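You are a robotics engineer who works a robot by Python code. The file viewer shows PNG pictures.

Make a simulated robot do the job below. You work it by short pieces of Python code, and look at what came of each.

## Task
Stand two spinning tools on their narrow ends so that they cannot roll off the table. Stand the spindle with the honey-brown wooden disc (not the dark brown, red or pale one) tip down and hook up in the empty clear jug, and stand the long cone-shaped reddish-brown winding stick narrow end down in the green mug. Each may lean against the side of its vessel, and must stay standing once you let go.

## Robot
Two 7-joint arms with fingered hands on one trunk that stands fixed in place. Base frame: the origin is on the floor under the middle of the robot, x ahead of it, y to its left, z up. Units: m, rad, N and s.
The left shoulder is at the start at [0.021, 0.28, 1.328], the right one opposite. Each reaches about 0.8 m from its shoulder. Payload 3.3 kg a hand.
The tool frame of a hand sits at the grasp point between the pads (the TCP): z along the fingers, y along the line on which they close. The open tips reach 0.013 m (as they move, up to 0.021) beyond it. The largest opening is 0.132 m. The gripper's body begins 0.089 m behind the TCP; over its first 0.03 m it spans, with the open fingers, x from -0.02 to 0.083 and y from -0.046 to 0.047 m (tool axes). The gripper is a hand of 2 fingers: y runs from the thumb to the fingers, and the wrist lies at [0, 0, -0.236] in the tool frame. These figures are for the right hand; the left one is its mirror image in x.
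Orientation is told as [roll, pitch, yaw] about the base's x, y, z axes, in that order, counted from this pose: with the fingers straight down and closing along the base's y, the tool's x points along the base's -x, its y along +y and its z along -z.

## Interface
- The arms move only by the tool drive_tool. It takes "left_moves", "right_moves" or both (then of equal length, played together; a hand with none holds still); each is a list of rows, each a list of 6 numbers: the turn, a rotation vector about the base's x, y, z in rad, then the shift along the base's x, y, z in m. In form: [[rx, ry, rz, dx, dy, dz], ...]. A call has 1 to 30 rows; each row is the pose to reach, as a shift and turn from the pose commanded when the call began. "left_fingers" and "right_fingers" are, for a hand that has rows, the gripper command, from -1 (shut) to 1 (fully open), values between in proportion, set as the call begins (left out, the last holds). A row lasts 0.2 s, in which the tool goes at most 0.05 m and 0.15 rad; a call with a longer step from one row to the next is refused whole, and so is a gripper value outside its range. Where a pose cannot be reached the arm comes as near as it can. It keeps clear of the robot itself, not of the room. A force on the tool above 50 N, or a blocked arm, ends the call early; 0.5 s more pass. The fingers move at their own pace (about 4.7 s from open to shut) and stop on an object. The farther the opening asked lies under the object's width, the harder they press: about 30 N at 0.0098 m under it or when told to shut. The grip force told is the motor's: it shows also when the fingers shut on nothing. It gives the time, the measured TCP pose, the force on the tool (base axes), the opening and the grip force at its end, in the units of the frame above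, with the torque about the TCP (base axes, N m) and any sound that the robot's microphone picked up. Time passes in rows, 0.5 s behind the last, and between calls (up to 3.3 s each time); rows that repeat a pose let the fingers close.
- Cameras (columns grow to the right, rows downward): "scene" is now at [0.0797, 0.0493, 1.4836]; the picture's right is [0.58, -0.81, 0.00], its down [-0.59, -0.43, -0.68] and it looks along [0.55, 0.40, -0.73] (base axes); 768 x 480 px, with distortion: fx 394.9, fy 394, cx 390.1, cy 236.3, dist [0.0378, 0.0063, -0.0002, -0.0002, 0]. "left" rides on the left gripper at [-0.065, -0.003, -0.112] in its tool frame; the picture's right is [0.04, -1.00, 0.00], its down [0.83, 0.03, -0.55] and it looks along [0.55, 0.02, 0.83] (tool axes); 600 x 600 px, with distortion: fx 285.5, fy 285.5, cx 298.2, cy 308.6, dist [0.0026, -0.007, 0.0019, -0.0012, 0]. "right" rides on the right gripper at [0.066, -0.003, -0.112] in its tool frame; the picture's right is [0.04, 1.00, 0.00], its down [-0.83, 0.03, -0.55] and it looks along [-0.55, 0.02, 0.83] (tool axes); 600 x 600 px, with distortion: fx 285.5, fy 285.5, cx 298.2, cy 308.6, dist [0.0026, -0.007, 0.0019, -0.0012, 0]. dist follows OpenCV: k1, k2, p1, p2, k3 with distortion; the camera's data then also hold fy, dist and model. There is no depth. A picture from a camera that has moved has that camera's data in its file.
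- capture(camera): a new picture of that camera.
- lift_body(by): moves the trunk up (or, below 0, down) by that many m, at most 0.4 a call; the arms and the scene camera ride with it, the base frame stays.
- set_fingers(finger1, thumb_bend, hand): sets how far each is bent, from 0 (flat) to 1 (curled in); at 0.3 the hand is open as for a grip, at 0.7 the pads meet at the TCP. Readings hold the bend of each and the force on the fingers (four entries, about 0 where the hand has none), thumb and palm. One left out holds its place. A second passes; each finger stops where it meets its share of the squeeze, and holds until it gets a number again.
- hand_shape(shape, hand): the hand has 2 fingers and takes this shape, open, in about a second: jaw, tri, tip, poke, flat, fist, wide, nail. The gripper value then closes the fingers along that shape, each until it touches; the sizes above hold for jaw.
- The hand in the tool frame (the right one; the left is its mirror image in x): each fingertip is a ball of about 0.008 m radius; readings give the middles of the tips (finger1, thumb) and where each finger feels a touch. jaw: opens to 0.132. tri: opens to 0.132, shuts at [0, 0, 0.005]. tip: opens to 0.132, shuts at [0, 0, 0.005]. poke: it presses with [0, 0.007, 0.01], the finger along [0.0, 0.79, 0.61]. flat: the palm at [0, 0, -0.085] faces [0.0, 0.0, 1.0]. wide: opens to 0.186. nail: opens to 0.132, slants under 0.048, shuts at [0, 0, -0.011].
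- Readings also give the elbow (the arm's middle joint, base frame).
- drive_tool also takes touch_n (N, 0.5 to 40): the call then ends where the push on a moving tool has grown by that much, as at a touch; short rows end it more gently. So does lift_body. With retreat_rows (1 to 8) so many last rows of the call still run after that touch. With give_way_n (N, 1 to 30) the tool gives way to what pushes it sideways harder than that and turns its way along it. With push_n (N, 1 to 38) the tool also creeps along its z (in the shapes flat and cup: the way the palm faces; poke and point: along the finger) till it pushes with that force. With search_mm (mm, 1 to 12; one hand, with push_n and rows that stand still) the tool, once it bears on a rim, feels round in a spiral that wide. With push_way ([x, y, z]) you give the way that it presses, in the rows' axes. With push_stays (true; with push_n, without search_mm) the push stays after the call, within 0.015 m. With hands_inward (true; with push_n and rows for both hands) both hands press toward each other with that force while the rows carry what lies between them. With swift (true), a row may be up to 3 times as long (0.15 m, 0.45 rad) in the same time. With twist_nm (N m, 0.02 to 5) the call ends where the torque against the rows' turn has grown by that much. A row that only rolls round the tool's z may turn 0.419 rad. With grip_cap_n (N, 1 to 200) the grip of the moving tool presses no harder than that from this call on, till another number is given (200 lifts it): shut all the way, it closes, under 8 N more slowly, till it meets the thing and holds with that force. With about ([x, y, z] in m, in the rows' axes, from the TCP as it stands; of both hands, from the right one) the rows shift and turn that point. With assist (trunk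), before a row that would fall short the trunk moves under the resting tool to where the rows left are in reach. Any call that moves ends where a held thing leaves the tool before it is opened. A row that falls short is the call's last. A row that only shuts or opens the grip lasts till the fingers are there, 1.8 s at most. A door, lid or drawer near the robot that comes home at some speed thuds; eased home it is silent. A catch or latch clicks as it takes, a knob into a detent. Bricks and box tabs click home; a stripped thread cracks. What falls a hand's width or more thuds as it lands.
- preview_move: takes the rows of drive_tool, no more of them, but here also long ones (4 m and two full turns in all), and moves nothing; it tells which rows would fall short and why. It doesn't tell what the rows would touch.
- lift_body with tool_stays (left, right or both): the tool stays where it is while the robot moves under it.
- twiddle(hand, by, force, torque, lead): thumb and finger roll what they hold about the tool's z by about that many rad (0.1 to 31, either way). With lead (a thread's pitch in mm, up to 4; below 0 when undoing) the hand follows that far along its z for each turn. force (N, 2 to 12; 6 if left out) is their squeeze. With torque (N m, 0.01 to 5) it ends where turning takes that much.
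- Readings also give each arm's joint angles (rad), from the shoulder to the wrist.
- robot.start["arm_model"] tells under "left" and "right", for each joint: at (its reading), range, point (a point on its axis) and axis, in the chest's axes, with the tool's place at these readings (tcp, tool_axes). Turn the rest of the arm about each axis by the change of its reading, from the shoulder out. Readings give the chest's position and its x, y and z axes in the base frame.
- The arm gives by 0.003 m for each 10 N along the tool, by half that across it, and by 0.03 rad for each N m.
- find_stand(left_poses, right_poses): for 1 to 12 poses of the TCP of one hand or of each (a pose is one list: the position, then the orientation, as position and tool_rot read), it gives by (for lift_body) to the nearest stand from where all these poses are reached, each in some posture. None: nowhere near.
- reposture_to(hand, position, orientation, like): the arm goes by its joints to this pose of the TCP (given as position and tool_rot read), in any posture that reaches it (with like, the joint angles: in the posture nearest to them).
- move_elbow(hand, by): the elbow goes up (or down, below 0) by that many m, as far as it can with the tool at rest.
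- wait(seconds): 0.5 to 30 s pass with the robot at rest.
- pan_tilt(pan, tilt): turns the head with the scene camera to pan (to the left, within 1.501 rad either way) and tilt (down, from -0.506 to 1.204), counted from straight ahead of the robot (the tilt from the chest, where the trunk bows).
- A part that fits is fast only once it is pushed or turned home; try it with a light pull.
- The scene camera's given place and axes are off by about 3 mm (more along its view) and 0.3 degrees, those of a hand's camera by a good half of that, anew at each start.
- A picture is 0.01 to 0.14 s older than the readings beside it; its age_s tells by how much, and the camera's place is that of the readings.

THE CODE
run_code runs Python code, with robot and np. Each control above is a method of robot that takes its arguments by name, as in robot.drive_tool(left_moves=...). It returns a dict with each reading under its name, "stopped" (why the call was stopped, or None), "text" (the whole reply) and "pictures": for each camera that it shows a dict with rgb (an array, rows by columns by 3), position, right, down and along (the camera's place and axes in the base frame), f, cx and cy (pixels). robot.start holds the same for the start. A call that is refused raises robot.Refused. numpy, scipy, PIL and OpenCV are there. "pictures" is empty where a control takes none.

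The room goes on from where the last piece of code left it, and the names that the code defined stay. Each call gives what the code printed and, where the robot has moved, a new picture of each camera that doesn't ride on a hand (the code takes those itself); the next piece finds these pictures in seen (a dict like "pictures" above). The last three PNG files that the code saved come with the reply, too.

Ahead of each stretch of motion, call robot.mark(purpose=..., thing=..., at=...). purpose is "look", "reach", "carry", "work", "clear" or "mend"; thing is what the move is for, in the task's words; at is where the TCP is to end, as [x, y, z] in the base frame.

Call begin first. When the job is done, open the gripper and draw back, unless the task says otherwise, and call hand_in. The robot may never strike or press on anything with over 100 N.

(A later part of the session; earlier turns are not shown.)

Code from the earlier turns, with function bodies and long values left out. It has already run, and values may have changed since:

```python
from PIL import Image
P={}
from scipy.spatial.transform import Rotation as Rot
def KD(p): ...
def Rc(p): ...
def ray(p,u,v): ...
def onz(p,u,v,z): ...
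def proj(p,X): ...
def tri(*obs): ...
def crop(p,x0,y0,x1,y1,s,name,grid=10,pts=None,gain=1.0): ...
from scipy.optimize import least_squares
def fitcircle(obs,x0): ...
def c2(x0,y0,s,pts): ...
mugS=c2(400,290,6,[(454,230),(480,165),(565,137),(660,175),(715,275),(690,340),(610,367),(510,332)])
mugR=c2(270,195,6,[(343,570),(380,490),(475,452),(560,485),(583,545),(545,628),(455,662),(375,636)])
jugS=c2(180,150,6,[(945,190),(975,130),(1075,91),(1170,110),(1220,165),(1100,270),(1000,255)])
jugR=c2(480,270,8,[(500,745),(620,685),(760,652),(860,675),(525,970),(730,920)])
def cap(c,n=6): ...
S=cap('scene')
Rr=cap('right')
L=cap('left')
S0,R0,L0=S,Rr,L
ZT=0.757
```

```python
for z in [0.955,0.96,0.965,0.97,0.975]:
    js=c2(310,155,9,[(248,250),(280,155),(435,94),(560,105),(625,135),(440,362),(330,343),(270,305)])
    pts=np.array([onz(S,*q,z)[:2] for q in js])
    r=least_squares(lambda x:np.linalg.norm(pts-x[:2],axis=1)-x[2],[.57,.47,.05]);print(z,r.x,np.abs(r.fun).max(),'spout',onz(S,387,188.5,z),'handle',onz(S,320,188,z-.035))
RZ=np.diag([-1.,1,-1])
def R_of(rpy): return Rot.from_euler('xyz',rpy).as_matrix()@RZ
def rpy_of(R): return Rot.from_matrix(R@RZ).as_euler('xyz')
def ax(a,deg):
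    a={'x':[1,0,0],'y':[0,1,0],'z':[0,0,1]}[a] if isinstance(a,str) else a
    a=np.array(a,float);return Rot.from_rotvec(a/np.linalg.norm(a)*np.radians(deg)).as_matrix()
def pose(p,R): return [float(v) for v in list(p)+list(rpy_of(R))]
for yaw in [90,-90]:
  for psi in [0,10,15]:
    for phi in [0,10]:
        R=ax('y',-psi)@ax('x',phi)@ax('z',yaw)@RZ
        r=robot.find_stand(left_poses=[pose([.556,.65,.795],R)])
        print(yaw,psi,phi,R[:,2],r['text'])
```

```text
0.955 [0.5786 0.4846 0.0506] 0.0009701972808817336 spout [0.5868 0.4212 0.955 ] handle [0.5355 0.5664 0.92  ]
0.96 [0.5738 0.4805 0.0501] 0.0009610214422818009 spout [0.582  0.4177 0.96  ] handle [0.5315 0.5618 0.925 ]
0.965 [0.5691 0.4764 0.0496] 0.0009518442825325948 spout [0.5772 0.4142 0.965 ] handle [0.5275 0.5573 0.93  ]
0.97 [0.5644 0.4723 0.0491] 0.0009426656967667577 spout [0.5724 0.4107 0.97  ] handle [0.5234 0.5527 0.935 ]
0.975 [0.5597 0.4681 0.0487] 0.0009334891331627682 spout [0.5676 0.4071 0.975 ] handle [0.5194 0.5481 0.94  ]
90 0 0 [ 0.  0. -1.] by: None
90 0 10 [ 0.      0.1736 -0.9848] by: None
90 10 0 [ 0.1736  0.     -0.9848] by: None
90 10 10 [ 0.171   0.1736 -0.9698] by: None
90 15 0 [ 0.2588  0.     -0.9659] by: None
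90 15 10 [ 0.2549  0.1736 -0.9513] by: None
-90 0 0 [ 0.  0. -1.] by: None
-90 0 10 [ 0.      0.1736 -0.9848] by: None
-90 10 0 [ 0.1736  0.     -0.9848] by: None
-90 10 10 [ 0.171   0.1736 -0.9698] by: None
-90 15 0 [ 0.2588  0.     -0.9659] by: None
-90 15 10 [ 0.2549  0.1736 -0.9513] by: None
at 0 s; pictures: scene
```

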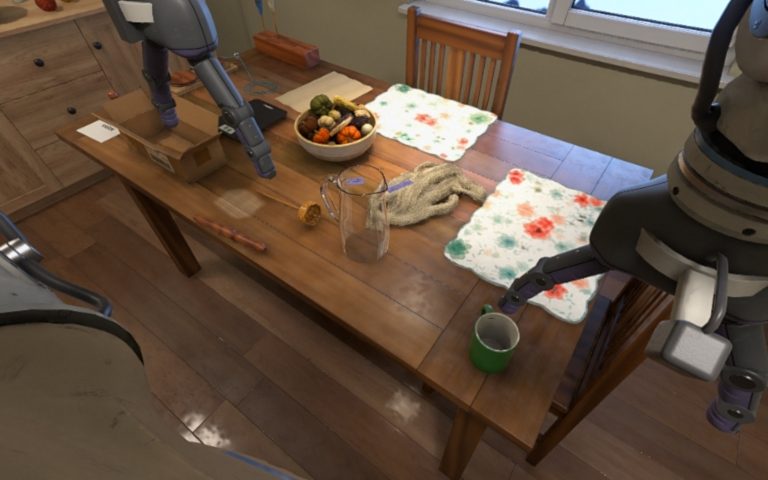

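```python
AM=robot.start['arm_model']
def fk(q,arm='left',chest=None):
    m=AM[arm];R=np.eye(3);t=np.zeros(3);pts=[];axs=[]
    for i in range(7):
        p=np.array(m['point'][i]);a=np.array(m['axis'][i]);a=a/np.linalg.norm(a)
        pts.append(R@p+t);axs.append(R@a)
        th=q[i]-m['at'][i]
        K=np.array([[0,-a[2],a[1]],[a[2],0,-a[0]],[-a[1],a[0],0]])
        Ri=np.eye(3)+np.sin(th)*K+(1-np.cos(th))*K@K
        t=t+R@(p-Ri@p);R=R@Ri
    tcp=R@np.array(m['tcp'])+t;Rt=R@np.array(m['tool_axes']).T
    pts=np.array(pts);axs=np.array(axs)
    if chest is not None:
        cp,cR=chest;tcp=cR@tcp+cp;Rt=cR@Rt;pts=pts@cR.T+cp;axs=axs@cR.T
    return tcp,Rt,pts,axs
st=robot.start
CH0=(np.array(st['chest position']),np.array(st['chest axes']).T)
print(fk(st['left_joint angles'],'left',CH0)[:3])
best=[]
for q4 in np.linspace(0.035,2.5,12):
    row=[]
    for q5 in np.linspace(-1.46,1.46,5):
        q=[0,0,0,q4,q5,0,0];_,_,p,_=fk(q);row.append(np.linalg.norm(p[5]-p[1]))
    print(round(q4,2),np.array(row))
print(fk([0]*7))
for yaw in [90,-90]:
  for psi in [15,20,25,30,40]:
    for phi in [0,10,20,30,40]:
        R=ax('y',-psi)@ax('x',phi)@ax('z',yaw)@RZ
        r=robot.find_stand(left_poses=[pose([.556,.65,.795],R)])
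        w=np.array([.556,.65,.795])-.236*R[:,2]
        print(yaw,psi,phi,R[:,2],round(np.linalg.norm(w[:2]-[.021,.28]),3),r['text'])
```

```text
(array([0.2533, 0.3956, 1.2631]), array([[-1.0001,  0.0004,  0.0013],
       [ 0.0004,  1.    ,  0.0013],
       [-0.0013,  0.0013, -1.0001]]), array([[0.021 , 0.2146, 1.3279],
       [0.021 , 0.2807, 1.3279],
       [0.0162, 0.3326, 1.398 ],
       [0.0318, 0.4476, 1.5681],
       [0.2095, 0.3594, 1.5422],
       [0.2529, 0.3954, 1.4995],
       [0.2531, 0.3954, 1.4445]]))
0.04 [0.5029 0.545  0.561  0.5451 0.5031]
0.26 [0.5053 0.5469 0.5627 0.547  0.5054]
0.48 [0.5016 0.542  0.5574 0.5421 0.5017]
0.71 [0.4919 0.5304 0.5451 0.5305 0.492 ]
0.93 [0.4763 0.5122 0.526  0.5123 0.4765]
1.16 [0.4552 0.4878 0.5003 0.4878 0.4553]
1.38 [0.4288 0.4573 0.4683 0.4574 0.4289]
1.6 [0.3975 0.4213 0.4305 0.4213 0.3976]
1.83 [0.3618 0.3801 0.3873 0.3802 0.3619]
2.05 [0.3224 0.3345 0.3393 0.3346 0.3225]
2.28 [0.2802 0.2851 0.287  0.2851 0.2802]
2.5 [0.2362 0.2327 0.2313 0.2328 0.2363]
(array([ 0.0189,  0.2794, -0.7951]), array([[-0.0001,  1.    ,  0.0025],
       [ 1.    ,  0.0001,  0.0018],
       [ 0.0018,  0.0025, -1.    ]]), array([[ 0.0169,  0.2117,  0.0013],
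       [ 0.0169,  0.2778,  0.0014],
       [ 0.0171,  0.2779, -0.086 ],
       [ 0.046 ,  0.2783, -0.2898],
       [ 0.0182,  0.2787, -0.4879],
       [ 0.0183,  0.2788, -0.5587],
       [ 0.0185,  0.279 , -0.6137]]), array([[ 0.    , -1.    , -0.0018],
       [ 1.    ,  0.    ,  0.0024],
       [-0.0025, -0.0018,  1.    ],
       [-0.0001, -1.    , -0.0018],
       [ 1.    , -0.    ,  0.0025],
       [-0.    , -1.    , -0.0018],
       [-0.0025, -0.0018,  1.    ]]))
90 15 0 [ 0.2588  0.     -0.9659] 0.601 by: None
90 15 10 [ 0.2549  0.1736 -0.9513] 0.578 by: None
90 15 20 [ 0.2432  0.342  -0.9077] 0.558 by: -0.4
90 15 30 [ 0.2241  0.5    -0.8365] 0.544 by: -0.4
90 15 40 [ 0.1983  0.6428 -0.7399] 0.535 by: -0.4
90 20 0 [ 0.342   0.     -0.9397] 0.586 by: None
90 20 10 [ 0.3368  0.1736 -0.9254] 0.562 by: None
90 20 20 [ 0.3214  0.342  -0.883 ] 0.543 by: -0.4
90 20 30 [ 0.2962  0.5    -0.8138] 0.529 by: -0.4
90 20 40 [ 0.262   0.6428 -0.7198] 0.521 by: -0.4
90 25 0 [ 0.4226  0.     -0.9063] 0.571 by: None
90 25 10 [ 0.4162  0.1736 -0.8925] 0.547 by: -0.4
90 25 20 [ 0.3971  0.342  -0.8517] 0.528 by: -0.4
90 25 30 [ 0.366   0.5    -0.7849] 0.515 by: -0.4
90 25 40 [ 0.3237  0.6428 -0.6943] 0.508 by: -0.4
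90 30 0 [ 0.5    0.    -0.866] 0.557 by: None
90 30 10 [ 0.4924  0.1736 -0.8529] 0.533 by: -0.4
90 30 20 [ 0.4698  0.342  -0.8138] 0.513 by: -0.4
90 30 30 [ 0.433  0.5   -0.75 ] 0.501 by: -0.4
90 30 40 [ 0.383   0.6428 -0.6634] 0.495 by: -0.4
90 40 0 [ 0.6428  0.     -0.766 ] 0.533 by: -0.4
90 40 10 [ 0.633   0.1736 -0.7544] 0.507 by: -0.4
90 40 20 [ 0.604   0.342  -0.7198] 0.488 by: -0.4
90 40 30 [ 0.5567  0.5    -0.6634] 0.476 by: -0.4
90 40 40 [ 0.4924  0.6428 -0.5868] 0.472 by: -0.4
-90 15 0 [ 0.2588  0.     -0.9659] 0.601 by: None
-90 15 10 [ 0.2549  0.1736 -0.9513] 0.578 by: None
-90 15 20 [ 0.2432  0.342  -0.9077] 0.558 by: -0.4
-90 15 30 [ 0.2241  0.5    -0.8365] 0.544 by: -0.4
-90 15 40 [ 0.1983  0.6428 -0.7399] 0.535 by: -0.4
-90 20 0 [ 0.342   0.     -0.9397] 0.586 by: None
-90 20 10 [ 0.3368  0.1736 -0.9254] 0.562 by: None
-90 20 20 [ 0.3214  0.342  -0.883 ] 0.543 by: -0.4
-90 20 30 [ 0.2962  0.5    -0.8138] 0.529 by: -0.4
-90 20 40 [ 0.262   0.6428 -0.7198] 0.521 by: -0.4
-90 25 0 [ 0.4226  0.     -0.9063] 0.571 by: None
-90 25 10 [ 0.4162  0.1736 -0.8925] 0.547 by: -0.4
-90 25 20 [ 0.3971  0.342  -0.8517] 0.528 by: -0.4
-90 25 30 [ 0.366   0.5    -0.7849] 0.515 by: -0.4
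-90 25 40 [ 0.3237  0.6428 -0.6943] 0.508 by: -0.4
-90 30 0 [ 0.5    0.    -0.866] 0.557 by: None
-90 30 10 [ 0.4924  0.1736 -0.8529] 0.533 by: -0.4
-90 30 20 [ 0.4698  0.342  -0.8138] 0.513 by: -0.4
-90 30 30 [ 0.433  0.5   -0.75 ] 0.501 by: -0.4
-90 30 40 [ 0.383   0.6428 -0.6634] 0.495 by: -0.4
-90 40 0 [ 0.6428  0.     -0.766 ] 0.533 by: -0.4
-90 40 10 [ 0.633   0.1736 -0.7544] 0.507 by: -0.4
-90 40 20 [ 0.604   0.342  -0.7198] 0.488 by: -0.4
-90 40 30 [ 0.5567  0.5    -0.6634] 0.476 by: -0.4
-90 40 40 [ 0.4924  0.6428 -0.5868] 0.472 by: -0.4
at 0 s; pictures: scene
```

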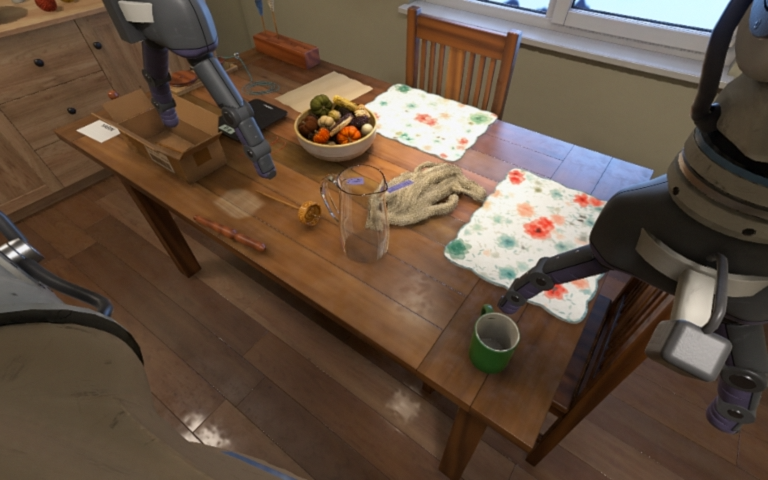

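```python
SP='spindle with the honey-brown wooden disc'
robot.mark(purpose='reach',thing=SP,at=[0.256,0.398,0.961])
r=robot.lift_body(by=-0.30);print(r['text']);last=r
S1=cap('scene');R1=cap('right');L1=cap('left')
print({k:v for k,v in S1.items() if k!='rgb'})
crop(S1,150,10,410,170,5,'a.png',10,gain=1.2)
Image.fromarray(R1['rgb']).save('b.png')
```

```text
clock: 4.3
left_position: [0.2568, 0.3987, 0.961]
left_tool_rot: [-0.002, 0.0, 0.0]
left_force: [0.9, -0.1, 0.4]
left_wrist_torque: [0.01, 0.0, 0.02]
left_finger_gap: 0.132
left_finger_force: 0.1
left_shape: jaw
left_bend: [0.3, 0.3]
left_finger forces: [0.0, 0.0, 0.0, 0.0, 0.0, 0.0]
left_fingertips: [[-0.0003, 0.0745, 0.0058], [-0.0001, -0.0748, 0.0056]]
left_joint angles: [0.276, 2.559, 0.168, 2.208, -1.066, 0.955, -2.243]
left_elbow: [0.0235, 0.4364, 1.2737]
right_position: [0.283, 0.0016, 0.9179]
right_tool_rot: [-0.003, 0.001, 0.0]
right_force: [0.5, 0.9, 0.1]
right_wrist_torque: [-0.01, -0.03, -0.02]
right_finger_gap: 0.1318
right_finger_force: 0.0
right_shape: jaw
right_bend: [0.3, 0.3]
right_finger forces: [0.0, 0.0, 0.0, 0.0, 0.0, 0.0]
right_fingertips: [[0.0001, 0.074, 0.0049], [0.0001, -0.074, 0.0053]]
right_joint angles: [2.363, -0.14, -1.497, 1.651, -1.464, 0.675, 1.855]
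right_elbow: [0.2593, -0.2133, 1.2094]
trunk travel left (down, up): [-0.309, 0.452]
chest position: [0.0234, 0.0021, 1.0272]
chest axes: [[0.9946, -0.0002, -0.1033], [0.0, 1.0, -0.0018], [0.1033, 0.0018, 0.9946]]
head pan, tilt: [0.623, 0.817]
{'position': array([0.1097, 0.0486, 1.1825]), 'right': array([ 0.5833, -0.8123, -0.0001]), 'down': array([-0.5939, -0.4264, -0.6822]), 'along': array([ 0.5541,  0.398 , -0.7311]), 'f': 394.9, 'cx': 390.1, 'cy': 236.3, 'fy': 394.0, 'dist': array([ 0.0378,  0.0063, -0.0002, -0.0002,  0.    ]), 'model': 'radial', 'age_s': 0.017}
at 4 s; pictures: scene, a.png, b.png
```

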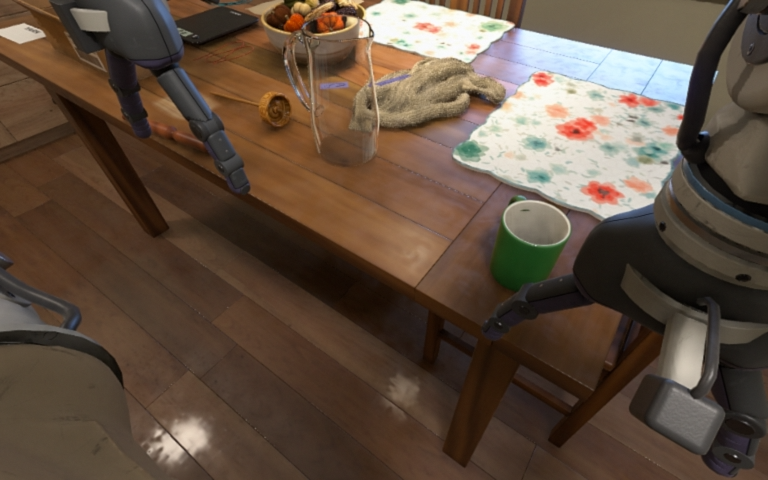

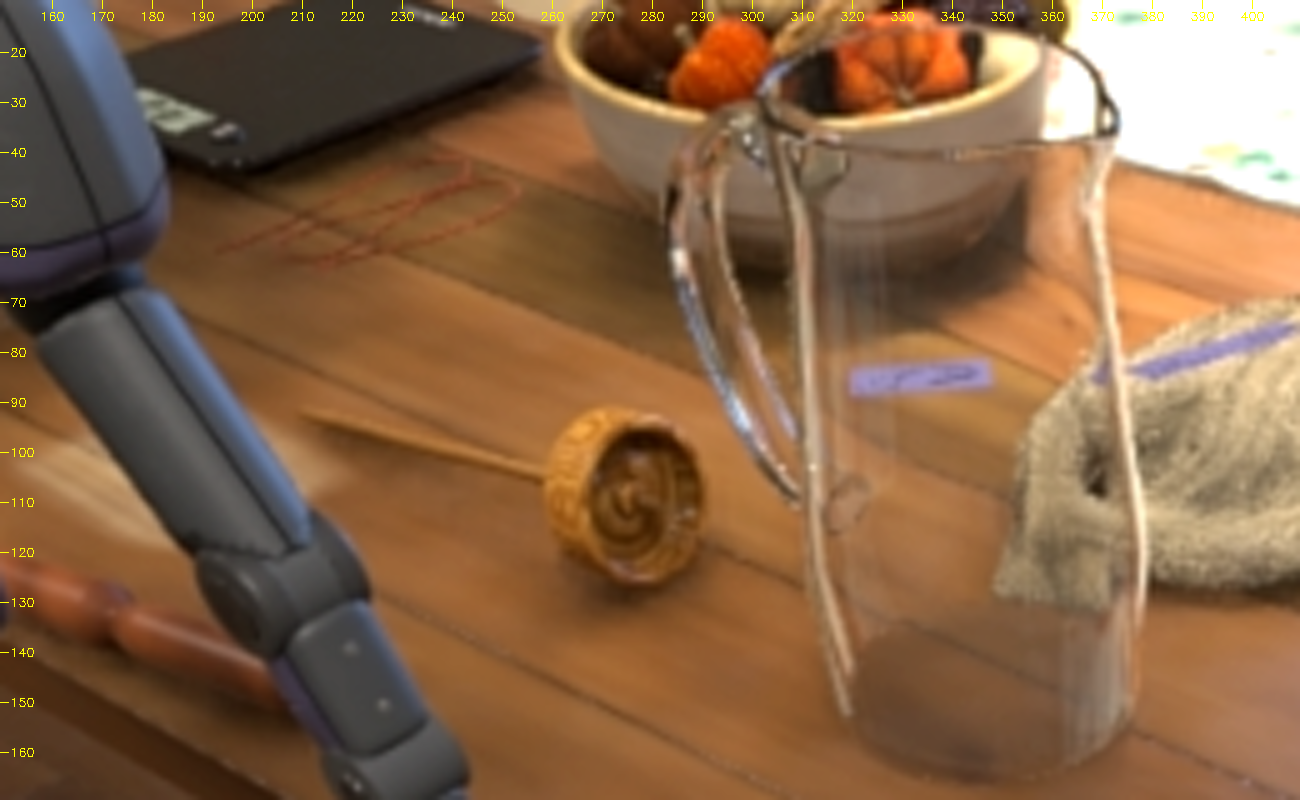

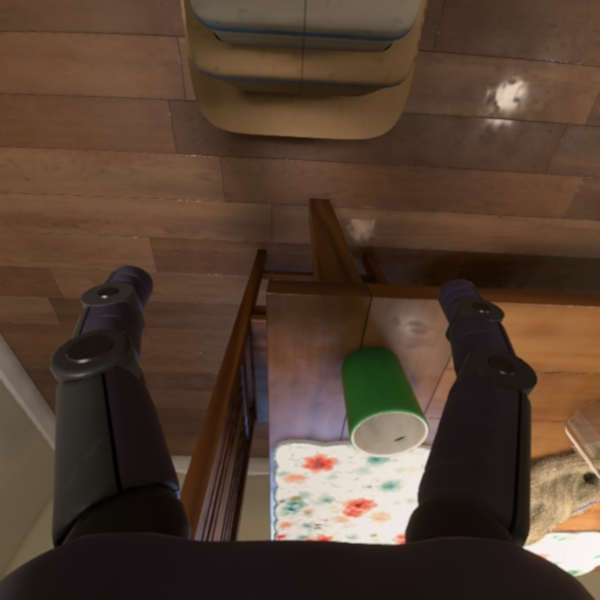

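```python
crop(S1,200,75,300,135,13,'a.png',5,gain=1.4)
crop(S1,275,0,385,175,6,'b.png',10,gain=1.2)
print('tip',tri((S0,255,189.8),(S1,209.5,92)))
print('whorl',tri((S0,309,212.8),(S1,274.5,109)))
print('spout',tri((S0,387,188.5),(S1,372.5,35.5)))
for psi in [0,5,10,15,20,25]:
    for phi in [0,10,20]:
        R=ax('y',-psi)@ax('x',phi)@ax('z',90)@RZ
        r=robot.find_stand(left_poses=[pose([.556,.65,.795],R)])
        w=np.array([.556,.65,.795])-.236*R[:,2]
        print(psi,phi,R[:,2],round(np.linalg.norm(w[:2]-[.040,.28]),3),r['text'])
```

```text
tip (array([0.5574, 0.8623, 0.7532]), [0.0001, 0.0001])
whorl (array([0.5552, 0.6457, 0.7856]), [0.0001, 0.0001])
spout (array([0.5783, 0.4154, 0.9636]), [0.0003, 0.0003])
0 0 [ 0.  0. -1.] 0.635 by: None
0 10 [ 0.      0.1736 -0.9848] 0.612 by: None
0 20 [ 0.      0.342  -0.9397] 0.592 by: None
5 0 [ 0.0872  0.     -0.9962] 0.618 by: None
5 10 [ 0.0858  0.1736 -0.9811] 0.595 by: None
5 20 [ 0.0819  0.342  -0.9361] 0.575 by: None
10 0 [ 0.1736  0.     -0.9848] 0.602 by: None
10 10 [ 0.171   0.1736 -0.9698] 0.578 by: None
10 20 [ 0.1632  0.342  -0.9254] 0.558 by: None
15 0 [ 0.2588  0.     -0.9659] 0.586 by: None
15 10 [ 0.2549  0.1736 -0.9513] 0.562 by: None
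15 20 [ 0.2432  0.342  -0.9077] 0.542 by: -0.1
20 0 [ 0.342   0.     -0.9397] 0.571 by: None
20 10 [ 0.3368  0.1736 -0.9254] 0.547 by: None
20 20 [ 0.3214  0.342  -0.883 ] 0.527 by: -0.1
25 0 [ 0.4226  0.     -0.9063] 0.557 by: None
25 10 [ 0.4162  0.1736 -0.8925] 0.532 by: -0.1
25 20 [ 0.3971  0.342  -0.8517] 0.512 by: -0.1
at 4 s; pictures: scene, a.png, b.png
```

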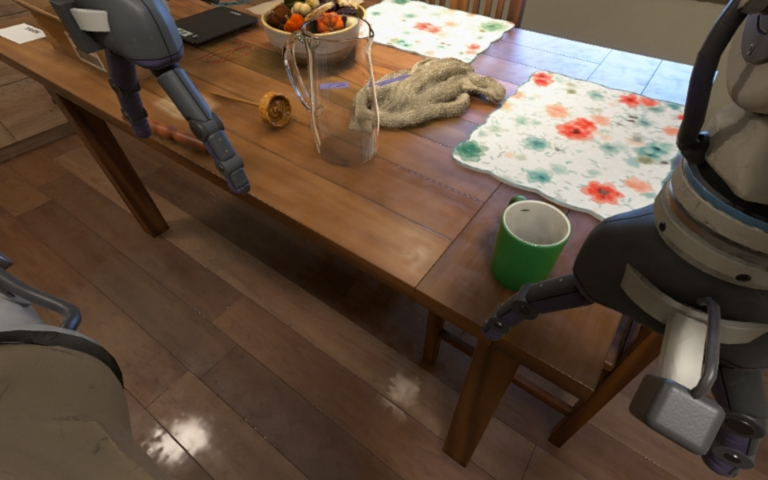

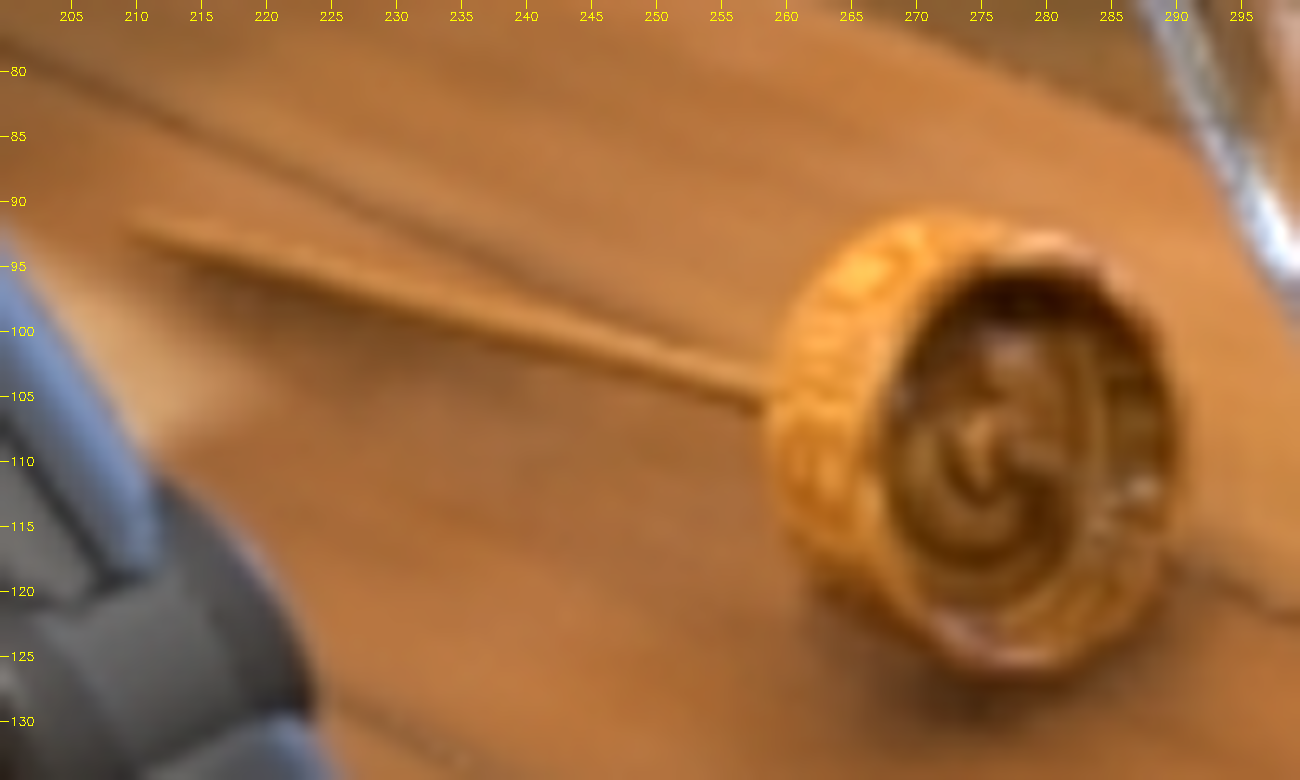

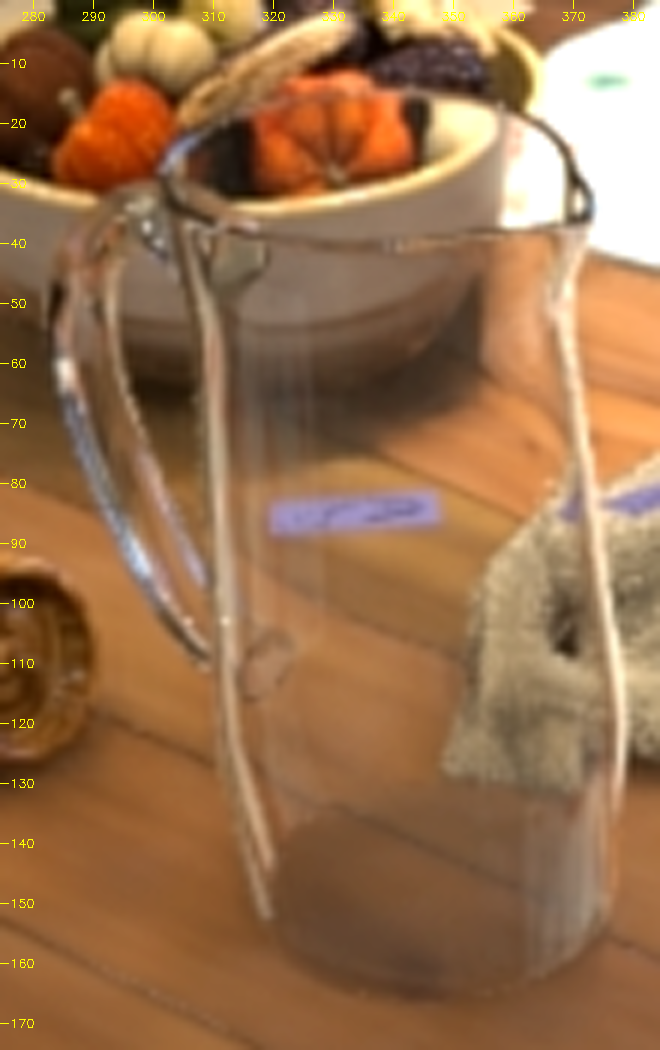

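```python
js1=c2(275,0,6,[(166,178),(195,132),(400,94),(503,111),(545,132),(400,245),(250,230),(190,212)])
print('rim',fitcircle([(S0,*q) for q in js]+[(S1,*q) for q in js1],[.57,.47,.96,.05]))
jb1=c2(275,0,6,[(275,920),(340,975),(460,996),(570,962),(612,905),(330,815),(450,785)])
pts=np.array([onz(S1,*q,ZT+.001)[:2] for q in jb1]);r=least_squares(lambda x:np.linalg.norm(pts-x[:2],axis=1)-x[2],[.57,.47,.05]);print('base',r.x,r.fun)
def circ(c,a,r,n=36):
    a=np.array(a,float);a/=np.linalg.norm(a);u=np.cross(a,[1,0.01,0.02]);u/=np.linalg.norm(u);v=np.cross(a,u)
    t=np.linspace(0,2*np.pi,n,endpoint=False);return np.array(c)+r*(np.outer(np.cos(t),u)+np.outer(np.sin(t),v))
# whorl silhouette fit
w1=c2(200,75,13,[(765,430),(790,320),(860,235),(945,210),(1050,230),(1140,305),(1183,430),(1165,560),(1100,650),(1020,677),(930,655),(810,570)])
w0=c2(240,175,14,[(812,540),(835,450),(900,378),(980,358),(1060,378),(1115,430),(1133,520),(1110,630),(1060,695),(1000,713),(925,700),(845,640)])
tip=np.array([.553,.856,ZT+.001])
from scipy.spatial import ConvexHull
def sdist(poly,q):
    h=ConvexHull(poly);return (np.array(q)@h.equations[:,:2].T+h.equations[:,2]).max(1)
def wm(x,n=72):
    c=x[:3];a=(tip-c)/np.linalg.norm(tip-c)
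    return np.vstack([circ(c-a*x[4]/2,a,x[3],n),circ(c+a*x[4]/2,a,x[5],n)])
r=least_squares(lambda x:np.r_[sdist(proj(S1,wm(x)),w1),sdist(proj(S0,wm(x)),w0)],[.555,.646,.786,.028,.02,.028],x_scale=.001,diff_step=1e-4);print(r.x,r.fun);WX=r.x
crop(S1,200,75,300,135,13,'a.png',5,gain=1.4,pts=proj(S1,np.vstack([wm(WX,36),tip,WX[:3]])))
# handle outline on the plane through the axis
JC=np.array([.569,.4765]);
for hd in [(-.13,.99),(-.2,.98),(-.05,1)]:
  n=np.array([hd[1],-hd[0],0])
  for p,qs in [(S1,c2(275,0,6,[(140,182),(80,215),(50,300),(62,420),(110,560),(190,660)])),(S0,c2(310,155,9,[(210,170),(120,210),(90,300),(110,400),(180,530),(250,605)]))]:
    out=[]
    for q in qs:
        o,d=ray(p,*q);t=((np.r_[JC,0]-o)@n)/(d@n);out.append(o+t*d)
    print(hd,np.round(out,3).tolist())
# profile
prof=[]
for z,rr in [(.964,.05),(.935,.046),(.90,.049),(.85,.054),(.80,.057),(.76,.052)]:
    prof.append(circ([*JC,z],[0,0,1],rr,60))
crop(S1,275,0,385,175,6,'b.png',10,gain=1.2,pts=proj(S1,np.vstack(prof)))
```

```text
rim (array([0.5701, 0.4776, 0.964 , 0.049 ]), np.float64(0.002609087691275519))
base [0.5716 0.4748 0.0552] [-0.0011 -0.0008  0.002   0.0012 -0.0024  0.0002  0.001 ]
[0.5551 0.6445 0.7867 0.032  0.0191 0.0308] [-0.0899 -0.1952  0.0159  0.4631  0.0741 -0.4714 -0.2878  0.0162  0.2927  0.1132  0.1461 -0.3481  0.122   0.4929  0.3053 -0.0488  0.1575 -0.6169
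 -0.4444  0.501   0.8244 -0.04   -0.0993 -0.6914]
(-0.13, 0.99) [[0.56, 0.547, 0.948], [0.557, 0.569, 0.936], [0.555, 0.586, 0.912], [0.554, 0.59, 0.878], [0.555, 0.582, 0.838], [0.558, 0.559, 0.812]]
(-0.13, 0.99) [[0.56, 0.546, 0.954], [0.556, 0.575, 0.931], [0.554, 0.589, 0.897], [0.554, 0.588, 0.863], [0.556, 0.572, 0.824], [0.559, 0.552, 0.805]]
(-0.2, 0.98) [[0.555, 0.543, 0.951], [0.551, 0.563, 0.939], [0.548, 0.578, 0.915], [0.547, 0.582, 0.882], [0.549, 0.575, 0.843], [0.553, 0.553, 0.816]]
(-0.2, 0.98) [[0.556, 0.541, 0.959], [0.55, 0.568, 0.938], [0.548, 0.582, 0.905], [0.548, 0.581, 0.872], [0.551, 0.566, 0.831], [0.555, 0.547, 0.811]]
(-0.05, 1) [[0.565, 0.554, 0.945], [0.564, 0.578, 0.932], [0.563, 0.596, 0.906], [0.563, 0.601, 0.872], [0.563, 0.592, 0.832], [0.565, 0.566, 0.807]]
(-0.05, 1) [[0.565, 0.551, 0.948], [0.564, 0.583, 0.922], [0.563, 0.599, 0.886], [0.563, 0.598, 0.852], [0.564, 0.58, 0.813], [0.565, 0.558, 0.796]]
at 4 s; pictures: a.png, b.png
```

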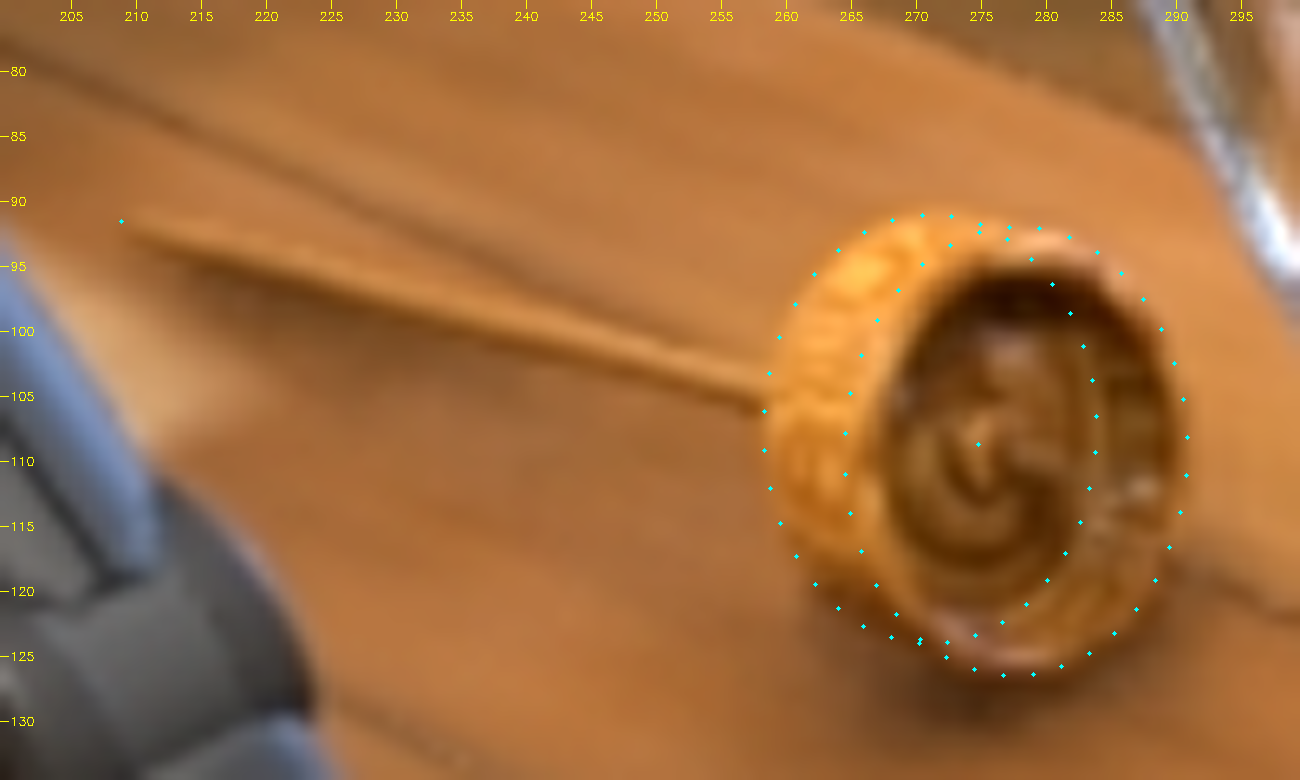

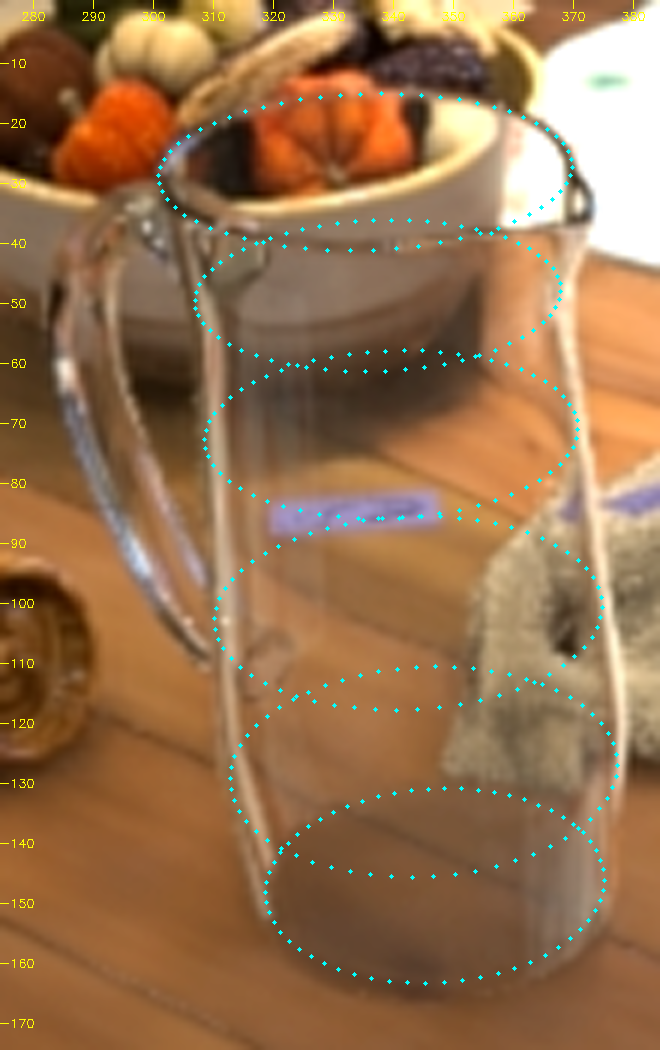

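```python
from scipy.interpolate import CubicSpline, PchipInterpolator
from scipy.spatial.transform import RotationSpline, Slerp
def unit(v): v=np.array(v,float);return v/np.linalg.norm(v)
def cur(r=None):
    r=r or last;return np.array(r['left_position']),R_of(r['left_tool_rot'])
def frame(z,cam):
    z=unit(z);x=-unit(cam-(cam@z)*z);return np.array([x,np.cross(z,x),z]).T
def graspR(a,psi,beta):
    a=unit(a);e1=unit(np.cross(a,[0,0,1]));e2=np.cross(e1,a);psi,beta=np.radians([psi,beta])
    d0=np.sin(psi)*e1-np.cos(psi)*e2
    return frame(np.cos(beta)*d0+np.sin(beta)*a,a)
def path(wps,dp=0.04,dr=0.12,ease=True):
    ps=np.array([w[0] for w in wps]);Rs=Rot.from_matrix([w[1] for w in wps])
    seg=np.maximum(np.linalg.norm(np.diff(ps,axis=0),axis=1)/dp,(Rs[1:]*Rs[:-1].inv()).magnitude()/dr)+1e-6
    t=np.r_[0,np.cumsum(seg)]
    cs=CubicSpline(t,ps,bc_type='natural');rs=RotationSpline(t,Rs) if len(t)>2 else Slerp(t,Rs)
    tt=np.linspace(0,t[-1],400);pp=cs(tt);rr=rs(tt)
    s=np.r_[0,np.cumsum(np.maximum(np.linalg.norm(np.diff(pp,axis=0),axis=1)/dp,(rr[1:]*rr[:-1].inv()).magnitude()/dr))]
    n=1
    while True:
        w=np.array([min(1,(i+1)/3,(n-i)/3) if ease else 1 for i in range(n)])
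        if w.sum()>=s[-1]:break
        n+=1
    ti=np.clip(np.interp(np.cumsum(w)/w.sum()*s[-1],s,tt),0,t[-1])
    return [(cs(x),rs(x).as_matrix()) for x in ti]
def rows(ps,base=None):
    p0,R0_=base or cur()
    return [[float(v) for v in list(Rot.from_matrix(R@R0_.T).as_rotvec())+list(p-p0)] for p,R in ps]
# obstacles
JC=np.array([.570,.4768])
OBS=[circ([*JC,z],[0,0,1],np.interp(z,[.757,.8,.85,.9,.935,.964],[.054,.059,.056,.051,.047,.051]),48) for z in np.linspace(.76,.964,30)]
hp=np.array([[.563,.525,.945],[0.56,0.547,0.952],[0.557,0.571,0.936],[0.555,0.586,0.912],[0.554,0.59,0.878],[0.555,0.582,0.838],[0.558,0.559,0.812]])
hp=CubicSpline(range(7),hp)(np.linspace(0,6,50))
OBS=np.vstack(OBS+[hp,hp+[.008,-.002,0],hp-[.008,.002,0],[[.578,.414,.965]]])
def boxd(q,lo,hi):
    d=np.maximum(np.array(lo)-q,q-np.array(hi));return np.linalg.norm(np.maximum(d,0),axis=1)+np.minimum(d.max(1),0)
def handd(p,R,gap,obs=None):
    q=((OBS if obs is None else obs)-p)@R;h=max(gap/2+.018,.048)
    d1=boxd(q,[-.016,-h,-.09],[.016,h,.021]);d2=boxd(q,[-.083,-.047,-.15],[.022,.047,-.089])
    d3=boxd(np.c_[np.hypot(q[:,0],q[:,1]),q[:,2]],[-1,-.29],[.05,-.138])
    return np.round([d1.min(),d2.min(),d3.min()],3)
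WC=np.array([.555,.6445,.7875]);TIP=np.array([.553,.856,.758]);A=unit(TIP-WC)
p0,Rs0=cur();print(p0)
for psi,beta in [(14,16),(16,16),(18,16),(20,16),(22,16),(18,19),(20,19),(20,13)]:
    Rg=graspR(A,psi,beta);pg=WC-.010*Rg[:,2]
    Rm=Slerp([0,1],Rot.from_matrix([Rs0,Rg]))(.7).as_matrix()
    ps=path([(p0,Rs0),(np.array([.39,.585,.95]),Rm),(pg-.085*Rg[:,2]+[0,.012,0],Rg)])+[(pg-.04*Rg[:,2]+[0,.005,0],Rg),(pg,Rg)]
    w=pg-.236*Rg[:,2]
    print(psi,beta,Rg[:,2],round(np.linalg.norm(w-[.04,.28,1.027]),4),handd(pg,Rg,.075),np.min([handd(*x,.1) for x in ps],0),len(ps))
    print('   ',robot.preview_move(left_moves=rows(ps))['text'])
```

```text
[0.2568 0.3987 0.961 ]
14 16 [ 0.2312  0.1463 -0.9618] 0.5637 [0.025 0.018 0.005] [0.015 0.018 0.005] 18
    left hand would fall short: row 16, 18 (row 16: joint 2 at its end (1 is at the shoulder); short by 0.006 m and 0.017 rad; another posture of the arm reaches the last pose; with assist the robot looks for a place from which the rows are in reach)
left fingertips at the last pose, as now bent (base frame): [[0.48, 0.638, 0.777], [0.625, 0.644, 0.812]]
16 16 [ 0.2636  0.1479 -0.9532] 0.5571 [0.025 0.018 0.007] [0.017 0.018 0.007] 18
    every row is in reach
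left fingertips at the last pose, as now bent (base frame): [[0.481, 0.638, 0.774], [0.624, 0.645, 0.814]]
18 16 [ 0.2956  0.1495 -0.9435] 0.5505 [0.025 0.019 0.01 ] [0.016 0.019 0.01 ] 19
    every row is in reach
left fingertips at the last pose, as now bent (base frame): [[0.481, 0.637, 0.771], [0.623, 0.645, 0.817]]
20 16 [ 0.3274  0.1513 -0.9327] 0.544 [0.025 0.019 0.012] [0.019 0.019 0.012] 19
    every row is in reach
left fingertips at the last pose, as now bent (base frame): [[0.482, 0.637, 0.769], [0.622, 0.646, 0.819]]
22 16 [ 0.3587  0.1533 -0.9208] 0.5377 [0.026 0.019 0.016] [0.021 0.019 0.016] 19
    every row is in reach
left fingertips at the last pose, as now bent (base frame): [[0.483, 0.637, 0.767], [0.621, 0.646, 0.822]]
18 19 [ 0.2903  0.201  -0.9356] 0.5442 [0.02  0.013 0.003] [0.015 0.013 0.003] 19
    every row is in reach
left fingertips at the last pose, as now bent (base frame): [[0.481, 0.637, 0.772], [0.623, 0.645, 0.817]]
20 19 [ 0.3215  0.2028 -0.925 ] 0.5377 [0.02  0.013 0.006] [0.018 0.013 0.006] 19
    every row is in reach
left fingertips at the last pose, as now bent (base frame): [[0.482, 0.637, 0.769], [0.622, 0.645, 0.819]]
20 13 [ 0.3323  0.0995 -0.9379] 0.5508 [0.031 0.024 0.019] [0.02  0.024 0.019] 19
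    every row is in reach
left fingertips at the last pose, as now bent (base frame): [[0.482, 0.637, 0.769], [0.622, 0.646, 0.819]]
at 4 s; pictures: scene
```

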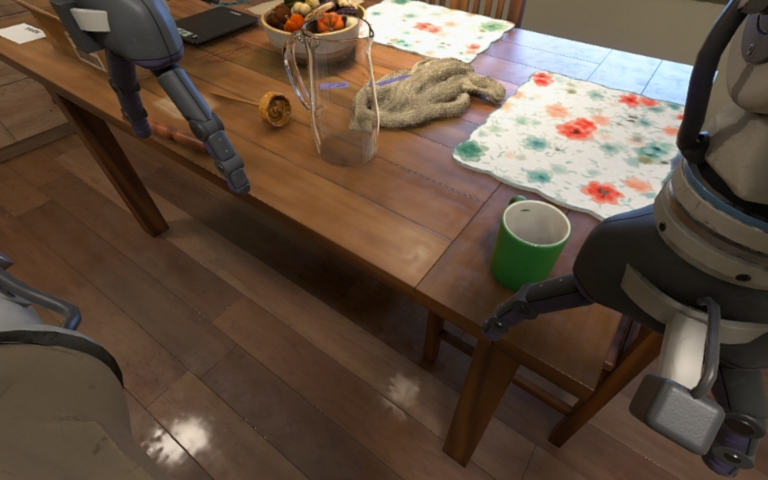

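```python
pr=np.array(last['right_position']);Rr_=R_of(last['right_tool_rot'])
pts=np.vstack([circ(pr+Rr_@np.array([0,0,z]),Rr_[:,2],rr,60) for z,rr in [(-.14,.04),(-.16,.04),(-.18,.04),(-.21,.04)]])
crop(S1,520,0,768,380,3,'a.png',20,gain=1.5,pts=proj(S1,pts))
```

```text
at 4 s; pictures: a.png
```

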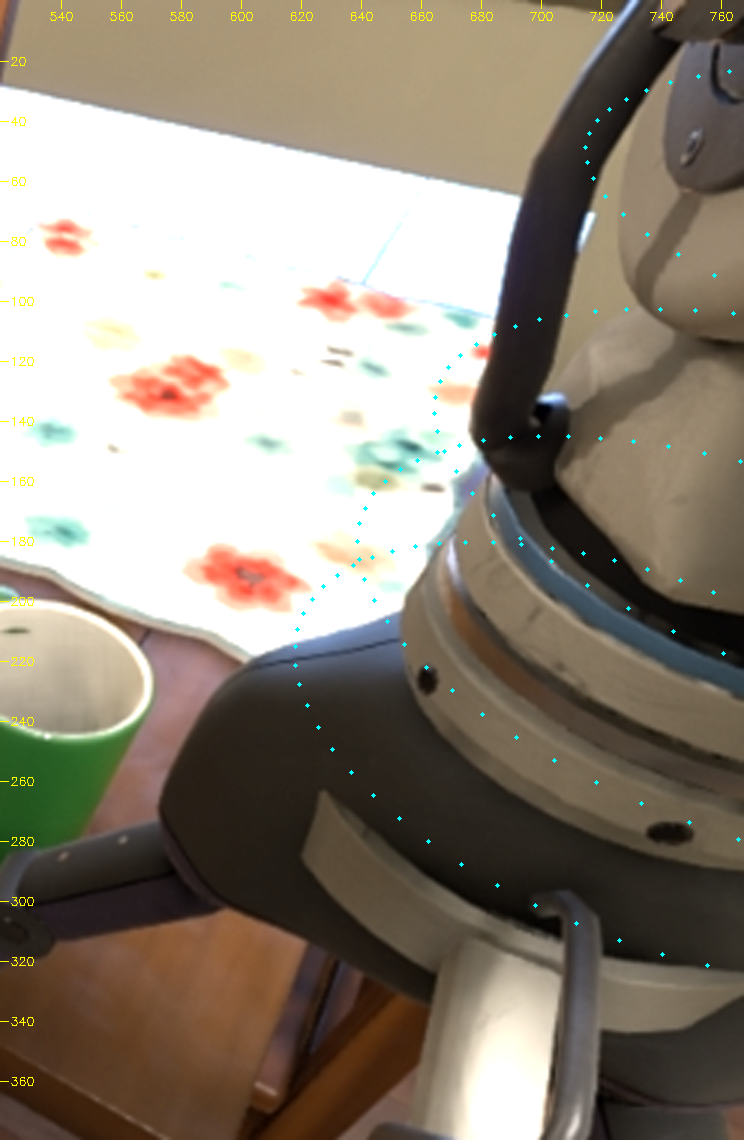

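```python
Rg=graspR(A,20,15);pg=WC-.010*Rg[:,2]
def slerp(Ra,Rb,t): return Slerp([0,1],Rot.from_matrix([Ra,Rb]))(t).as_matrix()
def placeR(az,down):
    az,down=np.radians([az,down]);z=np.array([np.cos(az)*np.cos(down),np.sin(az)*np.cos(down),-np.sin(down)])
    return frame(z,np.array([-np.cos(az)*np.sin(down),-np.sin(az)*np.sin(down),-np.cos(down)]))
ppre=pg-.085*Rg[:,2]+[0,.010,0]
app=path([(p0,Rs0),(np.array([.39,.59,.95]),slerp(Rs0,Rg,.7)),(ppre,Rg)])
print(len(app),np.min([handd(*x,.1) for x in app],0))
tipT=Rg.T@(TIP-pg);wT=Rg.T@(WC-pg);print(tipT,wT)
for az in [-20,0,20]:
    Rp=placeR(az,15+3)
    pab=np.r_[JC,.99]-Rp@tipT
    wps=[(pg,Rg),(pg-.05*Rg[:,2]+[0,.005,0],Rg),(np.array([.51,.64,1.0]),slerp(Rg,Rp,.4)),(np.array([.53,.585,1.17]),slerp(Rg,Rp,.8)),(pab,Rp)]
    tr=path(wps)
    Re=placeR(az,24);pe=np.r_[JC,.975]+.012*np.array([np.cos(np.radians(az)),np.sin(np.radians(az)),0])-Re@wT
    if az==0:
        for p,R in tr: t=p+R@tipT;print(p,t,round(np.linalg.norm(p-.236*R[:,2]-[.04,.28,1.027]),3),handd(p,R,.063),round(np.linalg.norm(OBS-t,axis=1).min(),3))
    allp=app[1::2]+[app[-1],(pg,Rg)]+tr[1::2]+[tr[-1],(pe,Re)]
    print(az,len(allp),robot.preview_move(left_moves=rows(allp))['text'])
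```

```text
17 [0.02  0.056 0.081]
[-0.2063 -0.      0.0653] [-0.   -0.    0.01]
-20 21 left hand would fall short: row 16 (row 16: the arm is stretched; short by 0.036 m and 0.122 rad; another posture of the arm reaches the last pose; with assist the robot looks for a place from which the rows are in reach)
left fingertips at the last pose, as now bent (base frame): [[0.55, 0.402, 0.979], [0.601, 0.542, 0.979]]
[0.5473 0.6427 0.8092] [0.5487 0.8556 0.7705] 0.542 [0.028 0.022 0.023] 0.281
[0.5386 0.6418 0.8338] [0.5402 0.8547 0.7954] 0.536 [0.03  0.029 0.042] 0.275
[0.5266 0.6407 0.8712] [0.5242 0.8525 0.8273] 0.529 [0.036 0.053 0.077] 0.268
[0.518  0.6401 0.905 ] [0.5051 0.8476 0.845 ] 0.526 [0.04  0.086 0.113] 0.264
[0.5141 0.64   0.9278] [0.4912 0.8408 0.8505] 0.526 [0.044 0.109 0.137] 0.26
[0.5119 0.64   0.9467] [0.4806 0.8321 0.8523] 0.526 [0.049 0.128 0.157] 0.254
[0.5108 0.6401 0.9647] [0.4725 0.8217 0.8535] 0.526 [0.055 0.143 0.175] 0.246
[0.5102 0.6401 0.9834] [0.4667 0.8094 0.8559] 0.526 [0.061 0.156 0.192] 0.236
[0.51   0.64   1.0045] [0.4629 0.7955 0.8617] 0.525 [0.068 0.167 0.21 ] 0.224
[0.5099 0.6395 1.0298] [0.4611 0.7798 0.8726] 0.525 [0.081 0.182 0.228] 0.21
[0.5104 0.6375 1.059 ] [0.4617 0.7615 0.8885] 0.526 [0.102 0.2   0.246] 0.193
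[0.5121 0.6325 1.0906] [0.4654 0.7392 0.9083] 0.525 [0.121 0.219 0.263] 0.172
[0.5158 0.6224 1.1223] [0.4728 0.7112 0.9297] 0.521 [0.139 0.228 0.276] 0.147
[0.5222 0.6054 1.1508] [0.4847 0.6758 0.9497] 0.513 [0.158 0.224 0.282] 0.117
[0.5318 0.5804 1.1731] [0.5014 0.6322 0.9652] 0.499 [0.176 0.216 0.28 ] 0.082
[0.5442 0.5481 1.1882] [0.5226 0.5814 0.9755] 0.48 [0.195 0.206 0.272] 0.047
[0.5578 0.5127 1.1984] [0.5459 0.5287 0.983 ] 0.46 [0.212 0.201 0.262] 0.02
[0.567  0.4888 1.2038] [0.5619 0.494  0.9876] 0.449 [0.217 0.2   0.257] 0.04
[0.5717 0.4768 1.2064] [0.57   0.4768 0.99  ] 0.444 [0.22  0.199 0.255] 0.057
0 21 every row is in reach
left fingertips at the last pose, as now bent (base frame): [[0.575, 0.4, 0.979], [0.576, 0.549, 0.979]]
20 22 left hand would fall short: row 19 (row 19: the arm is stretched; short by 0.055 m and 5.114 rad; another posture of the arm reaches the last pose; with assist the robot looks for a place from which the rows are in reach)
left fingertips at the last pose, as now bent (base frame): [[0.6, 0.407, 0.979], [0.549, 0.547, 0.979]]
at 4 s; pictures: scene
```

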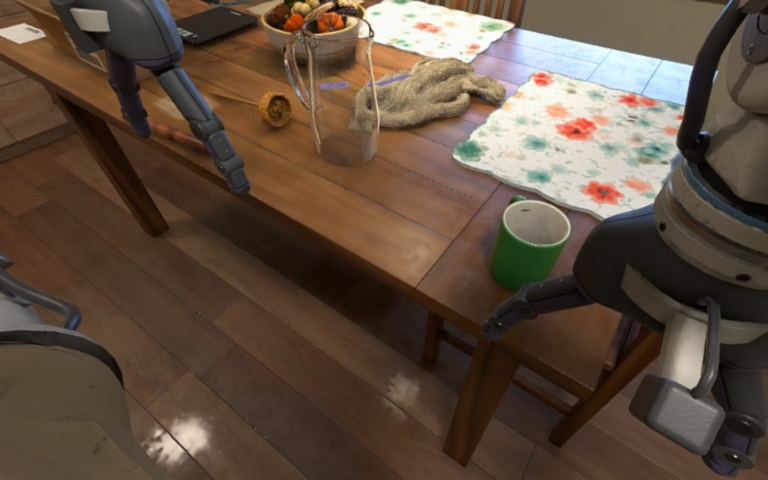

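```python
robot.mark(purpose='look',thing='empty clear jug',at=[float(v) for v in p0])
r=robot.pan_tilt(pan=0.623,tilt=0.44);last=r
def show(r):
    print('stopped',r['stopped'])
    for k in ['clock','left_position','left_tool_rot','left_force','left_wrist_torque','left_finger_gap','left_finger_force','left_finger forces','left_fingertips','left_joint angles','left_elbow','chest position']:print(k,r[k])
    for l in r['text'].split('\n'):
        if not (l.startswith(('right_','trunk travel','chest','head pan','clock')) or l.split(':')[0] in ['left_position','left_tool_rot','left_force','left_wrist_torque','left_finger_gap','left_finger_force','left_finger forces','left_fingertips','left_joint angles','left_elbow','left_shape','left_bend']):print('>>',l)
def go(ps,gap=None,**kw):
    global last
    if gap is not None: kw['left_fingers']=float(np.clip(gap/.066-1,-1,1))
    last=robot.drive_tool(left_moves=rows(ps),**kw);show(last);return last
p0,Rs0=cur()
app=path([(p0,Rs0),(np.array([.39,.59,.95]),slerp(Rs0,Rg,.7)),(ppre,Rg)])
robot.mark(purpose='reach',thing=SP,at=[float(v) for v in pg])
go(app,gap=.078)
print(ppre,rpy_of(Rg))
L2=cap('left');S2=cap('scene')
print({k:v for k,v in S2.items() if k!='rgb'})
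crop(L2,0,0,600,600,2,'a.png',50,pts=proj(L2,np.vstack([wm(WX,36),TIP,WX[:3],hp])))
```

```text
stopped None
clock 9.4
left_position [0.5244, 0.6419, 0.8763]
left_tool_rot [-0.341, -0.108, 1.665]
left_force [0.1, -0.9, -0.4]
left_wrist_torque [-0.01, -0.02, 0.03]
left_finger_gap 0.0766
left_finger_force 0.0
left_finger forces [0.0, 0.1, 0.0, 0.0, 0.0, 0.0]
left_fingertips [[0.0, 0.0476, 0.004], [0.0003, -0.0485, 0.004]]
left_joint angles [-0.827, 2.428, 0.264, 0.733, -0.86, 0.791, -1.306]
left_elbow [0.2389, 0.4643, 1.1376]
chest position [0.0257, 0.0013, 1.0282]
>> left joints allow a turn about the tool's z of: [2.443, -4.538]
[0.5237 0.6418 0.8763] [-0.3477 -0.1077  1.6694]
{'position': array([0.1216, 0.0567, 1.2137]), 'right': array([ 0.5833, -0.8123, -0.0003]), 'down': array([-0.3505, -0.2513, -0.9022]), 'along': array([ 0.7327,  0.5264, -0.4313]), 'f': 394.9, 'cx': 390.1, 'cy': 236.3, 'fy': 394.0, 'dist': array([ 0.0378,  0.0063, -0.0002, -0.0002,  0.    ]), 'model': 'radial', 'age_s': 0.039}
at 9 s; pictures: scene, a.png
```

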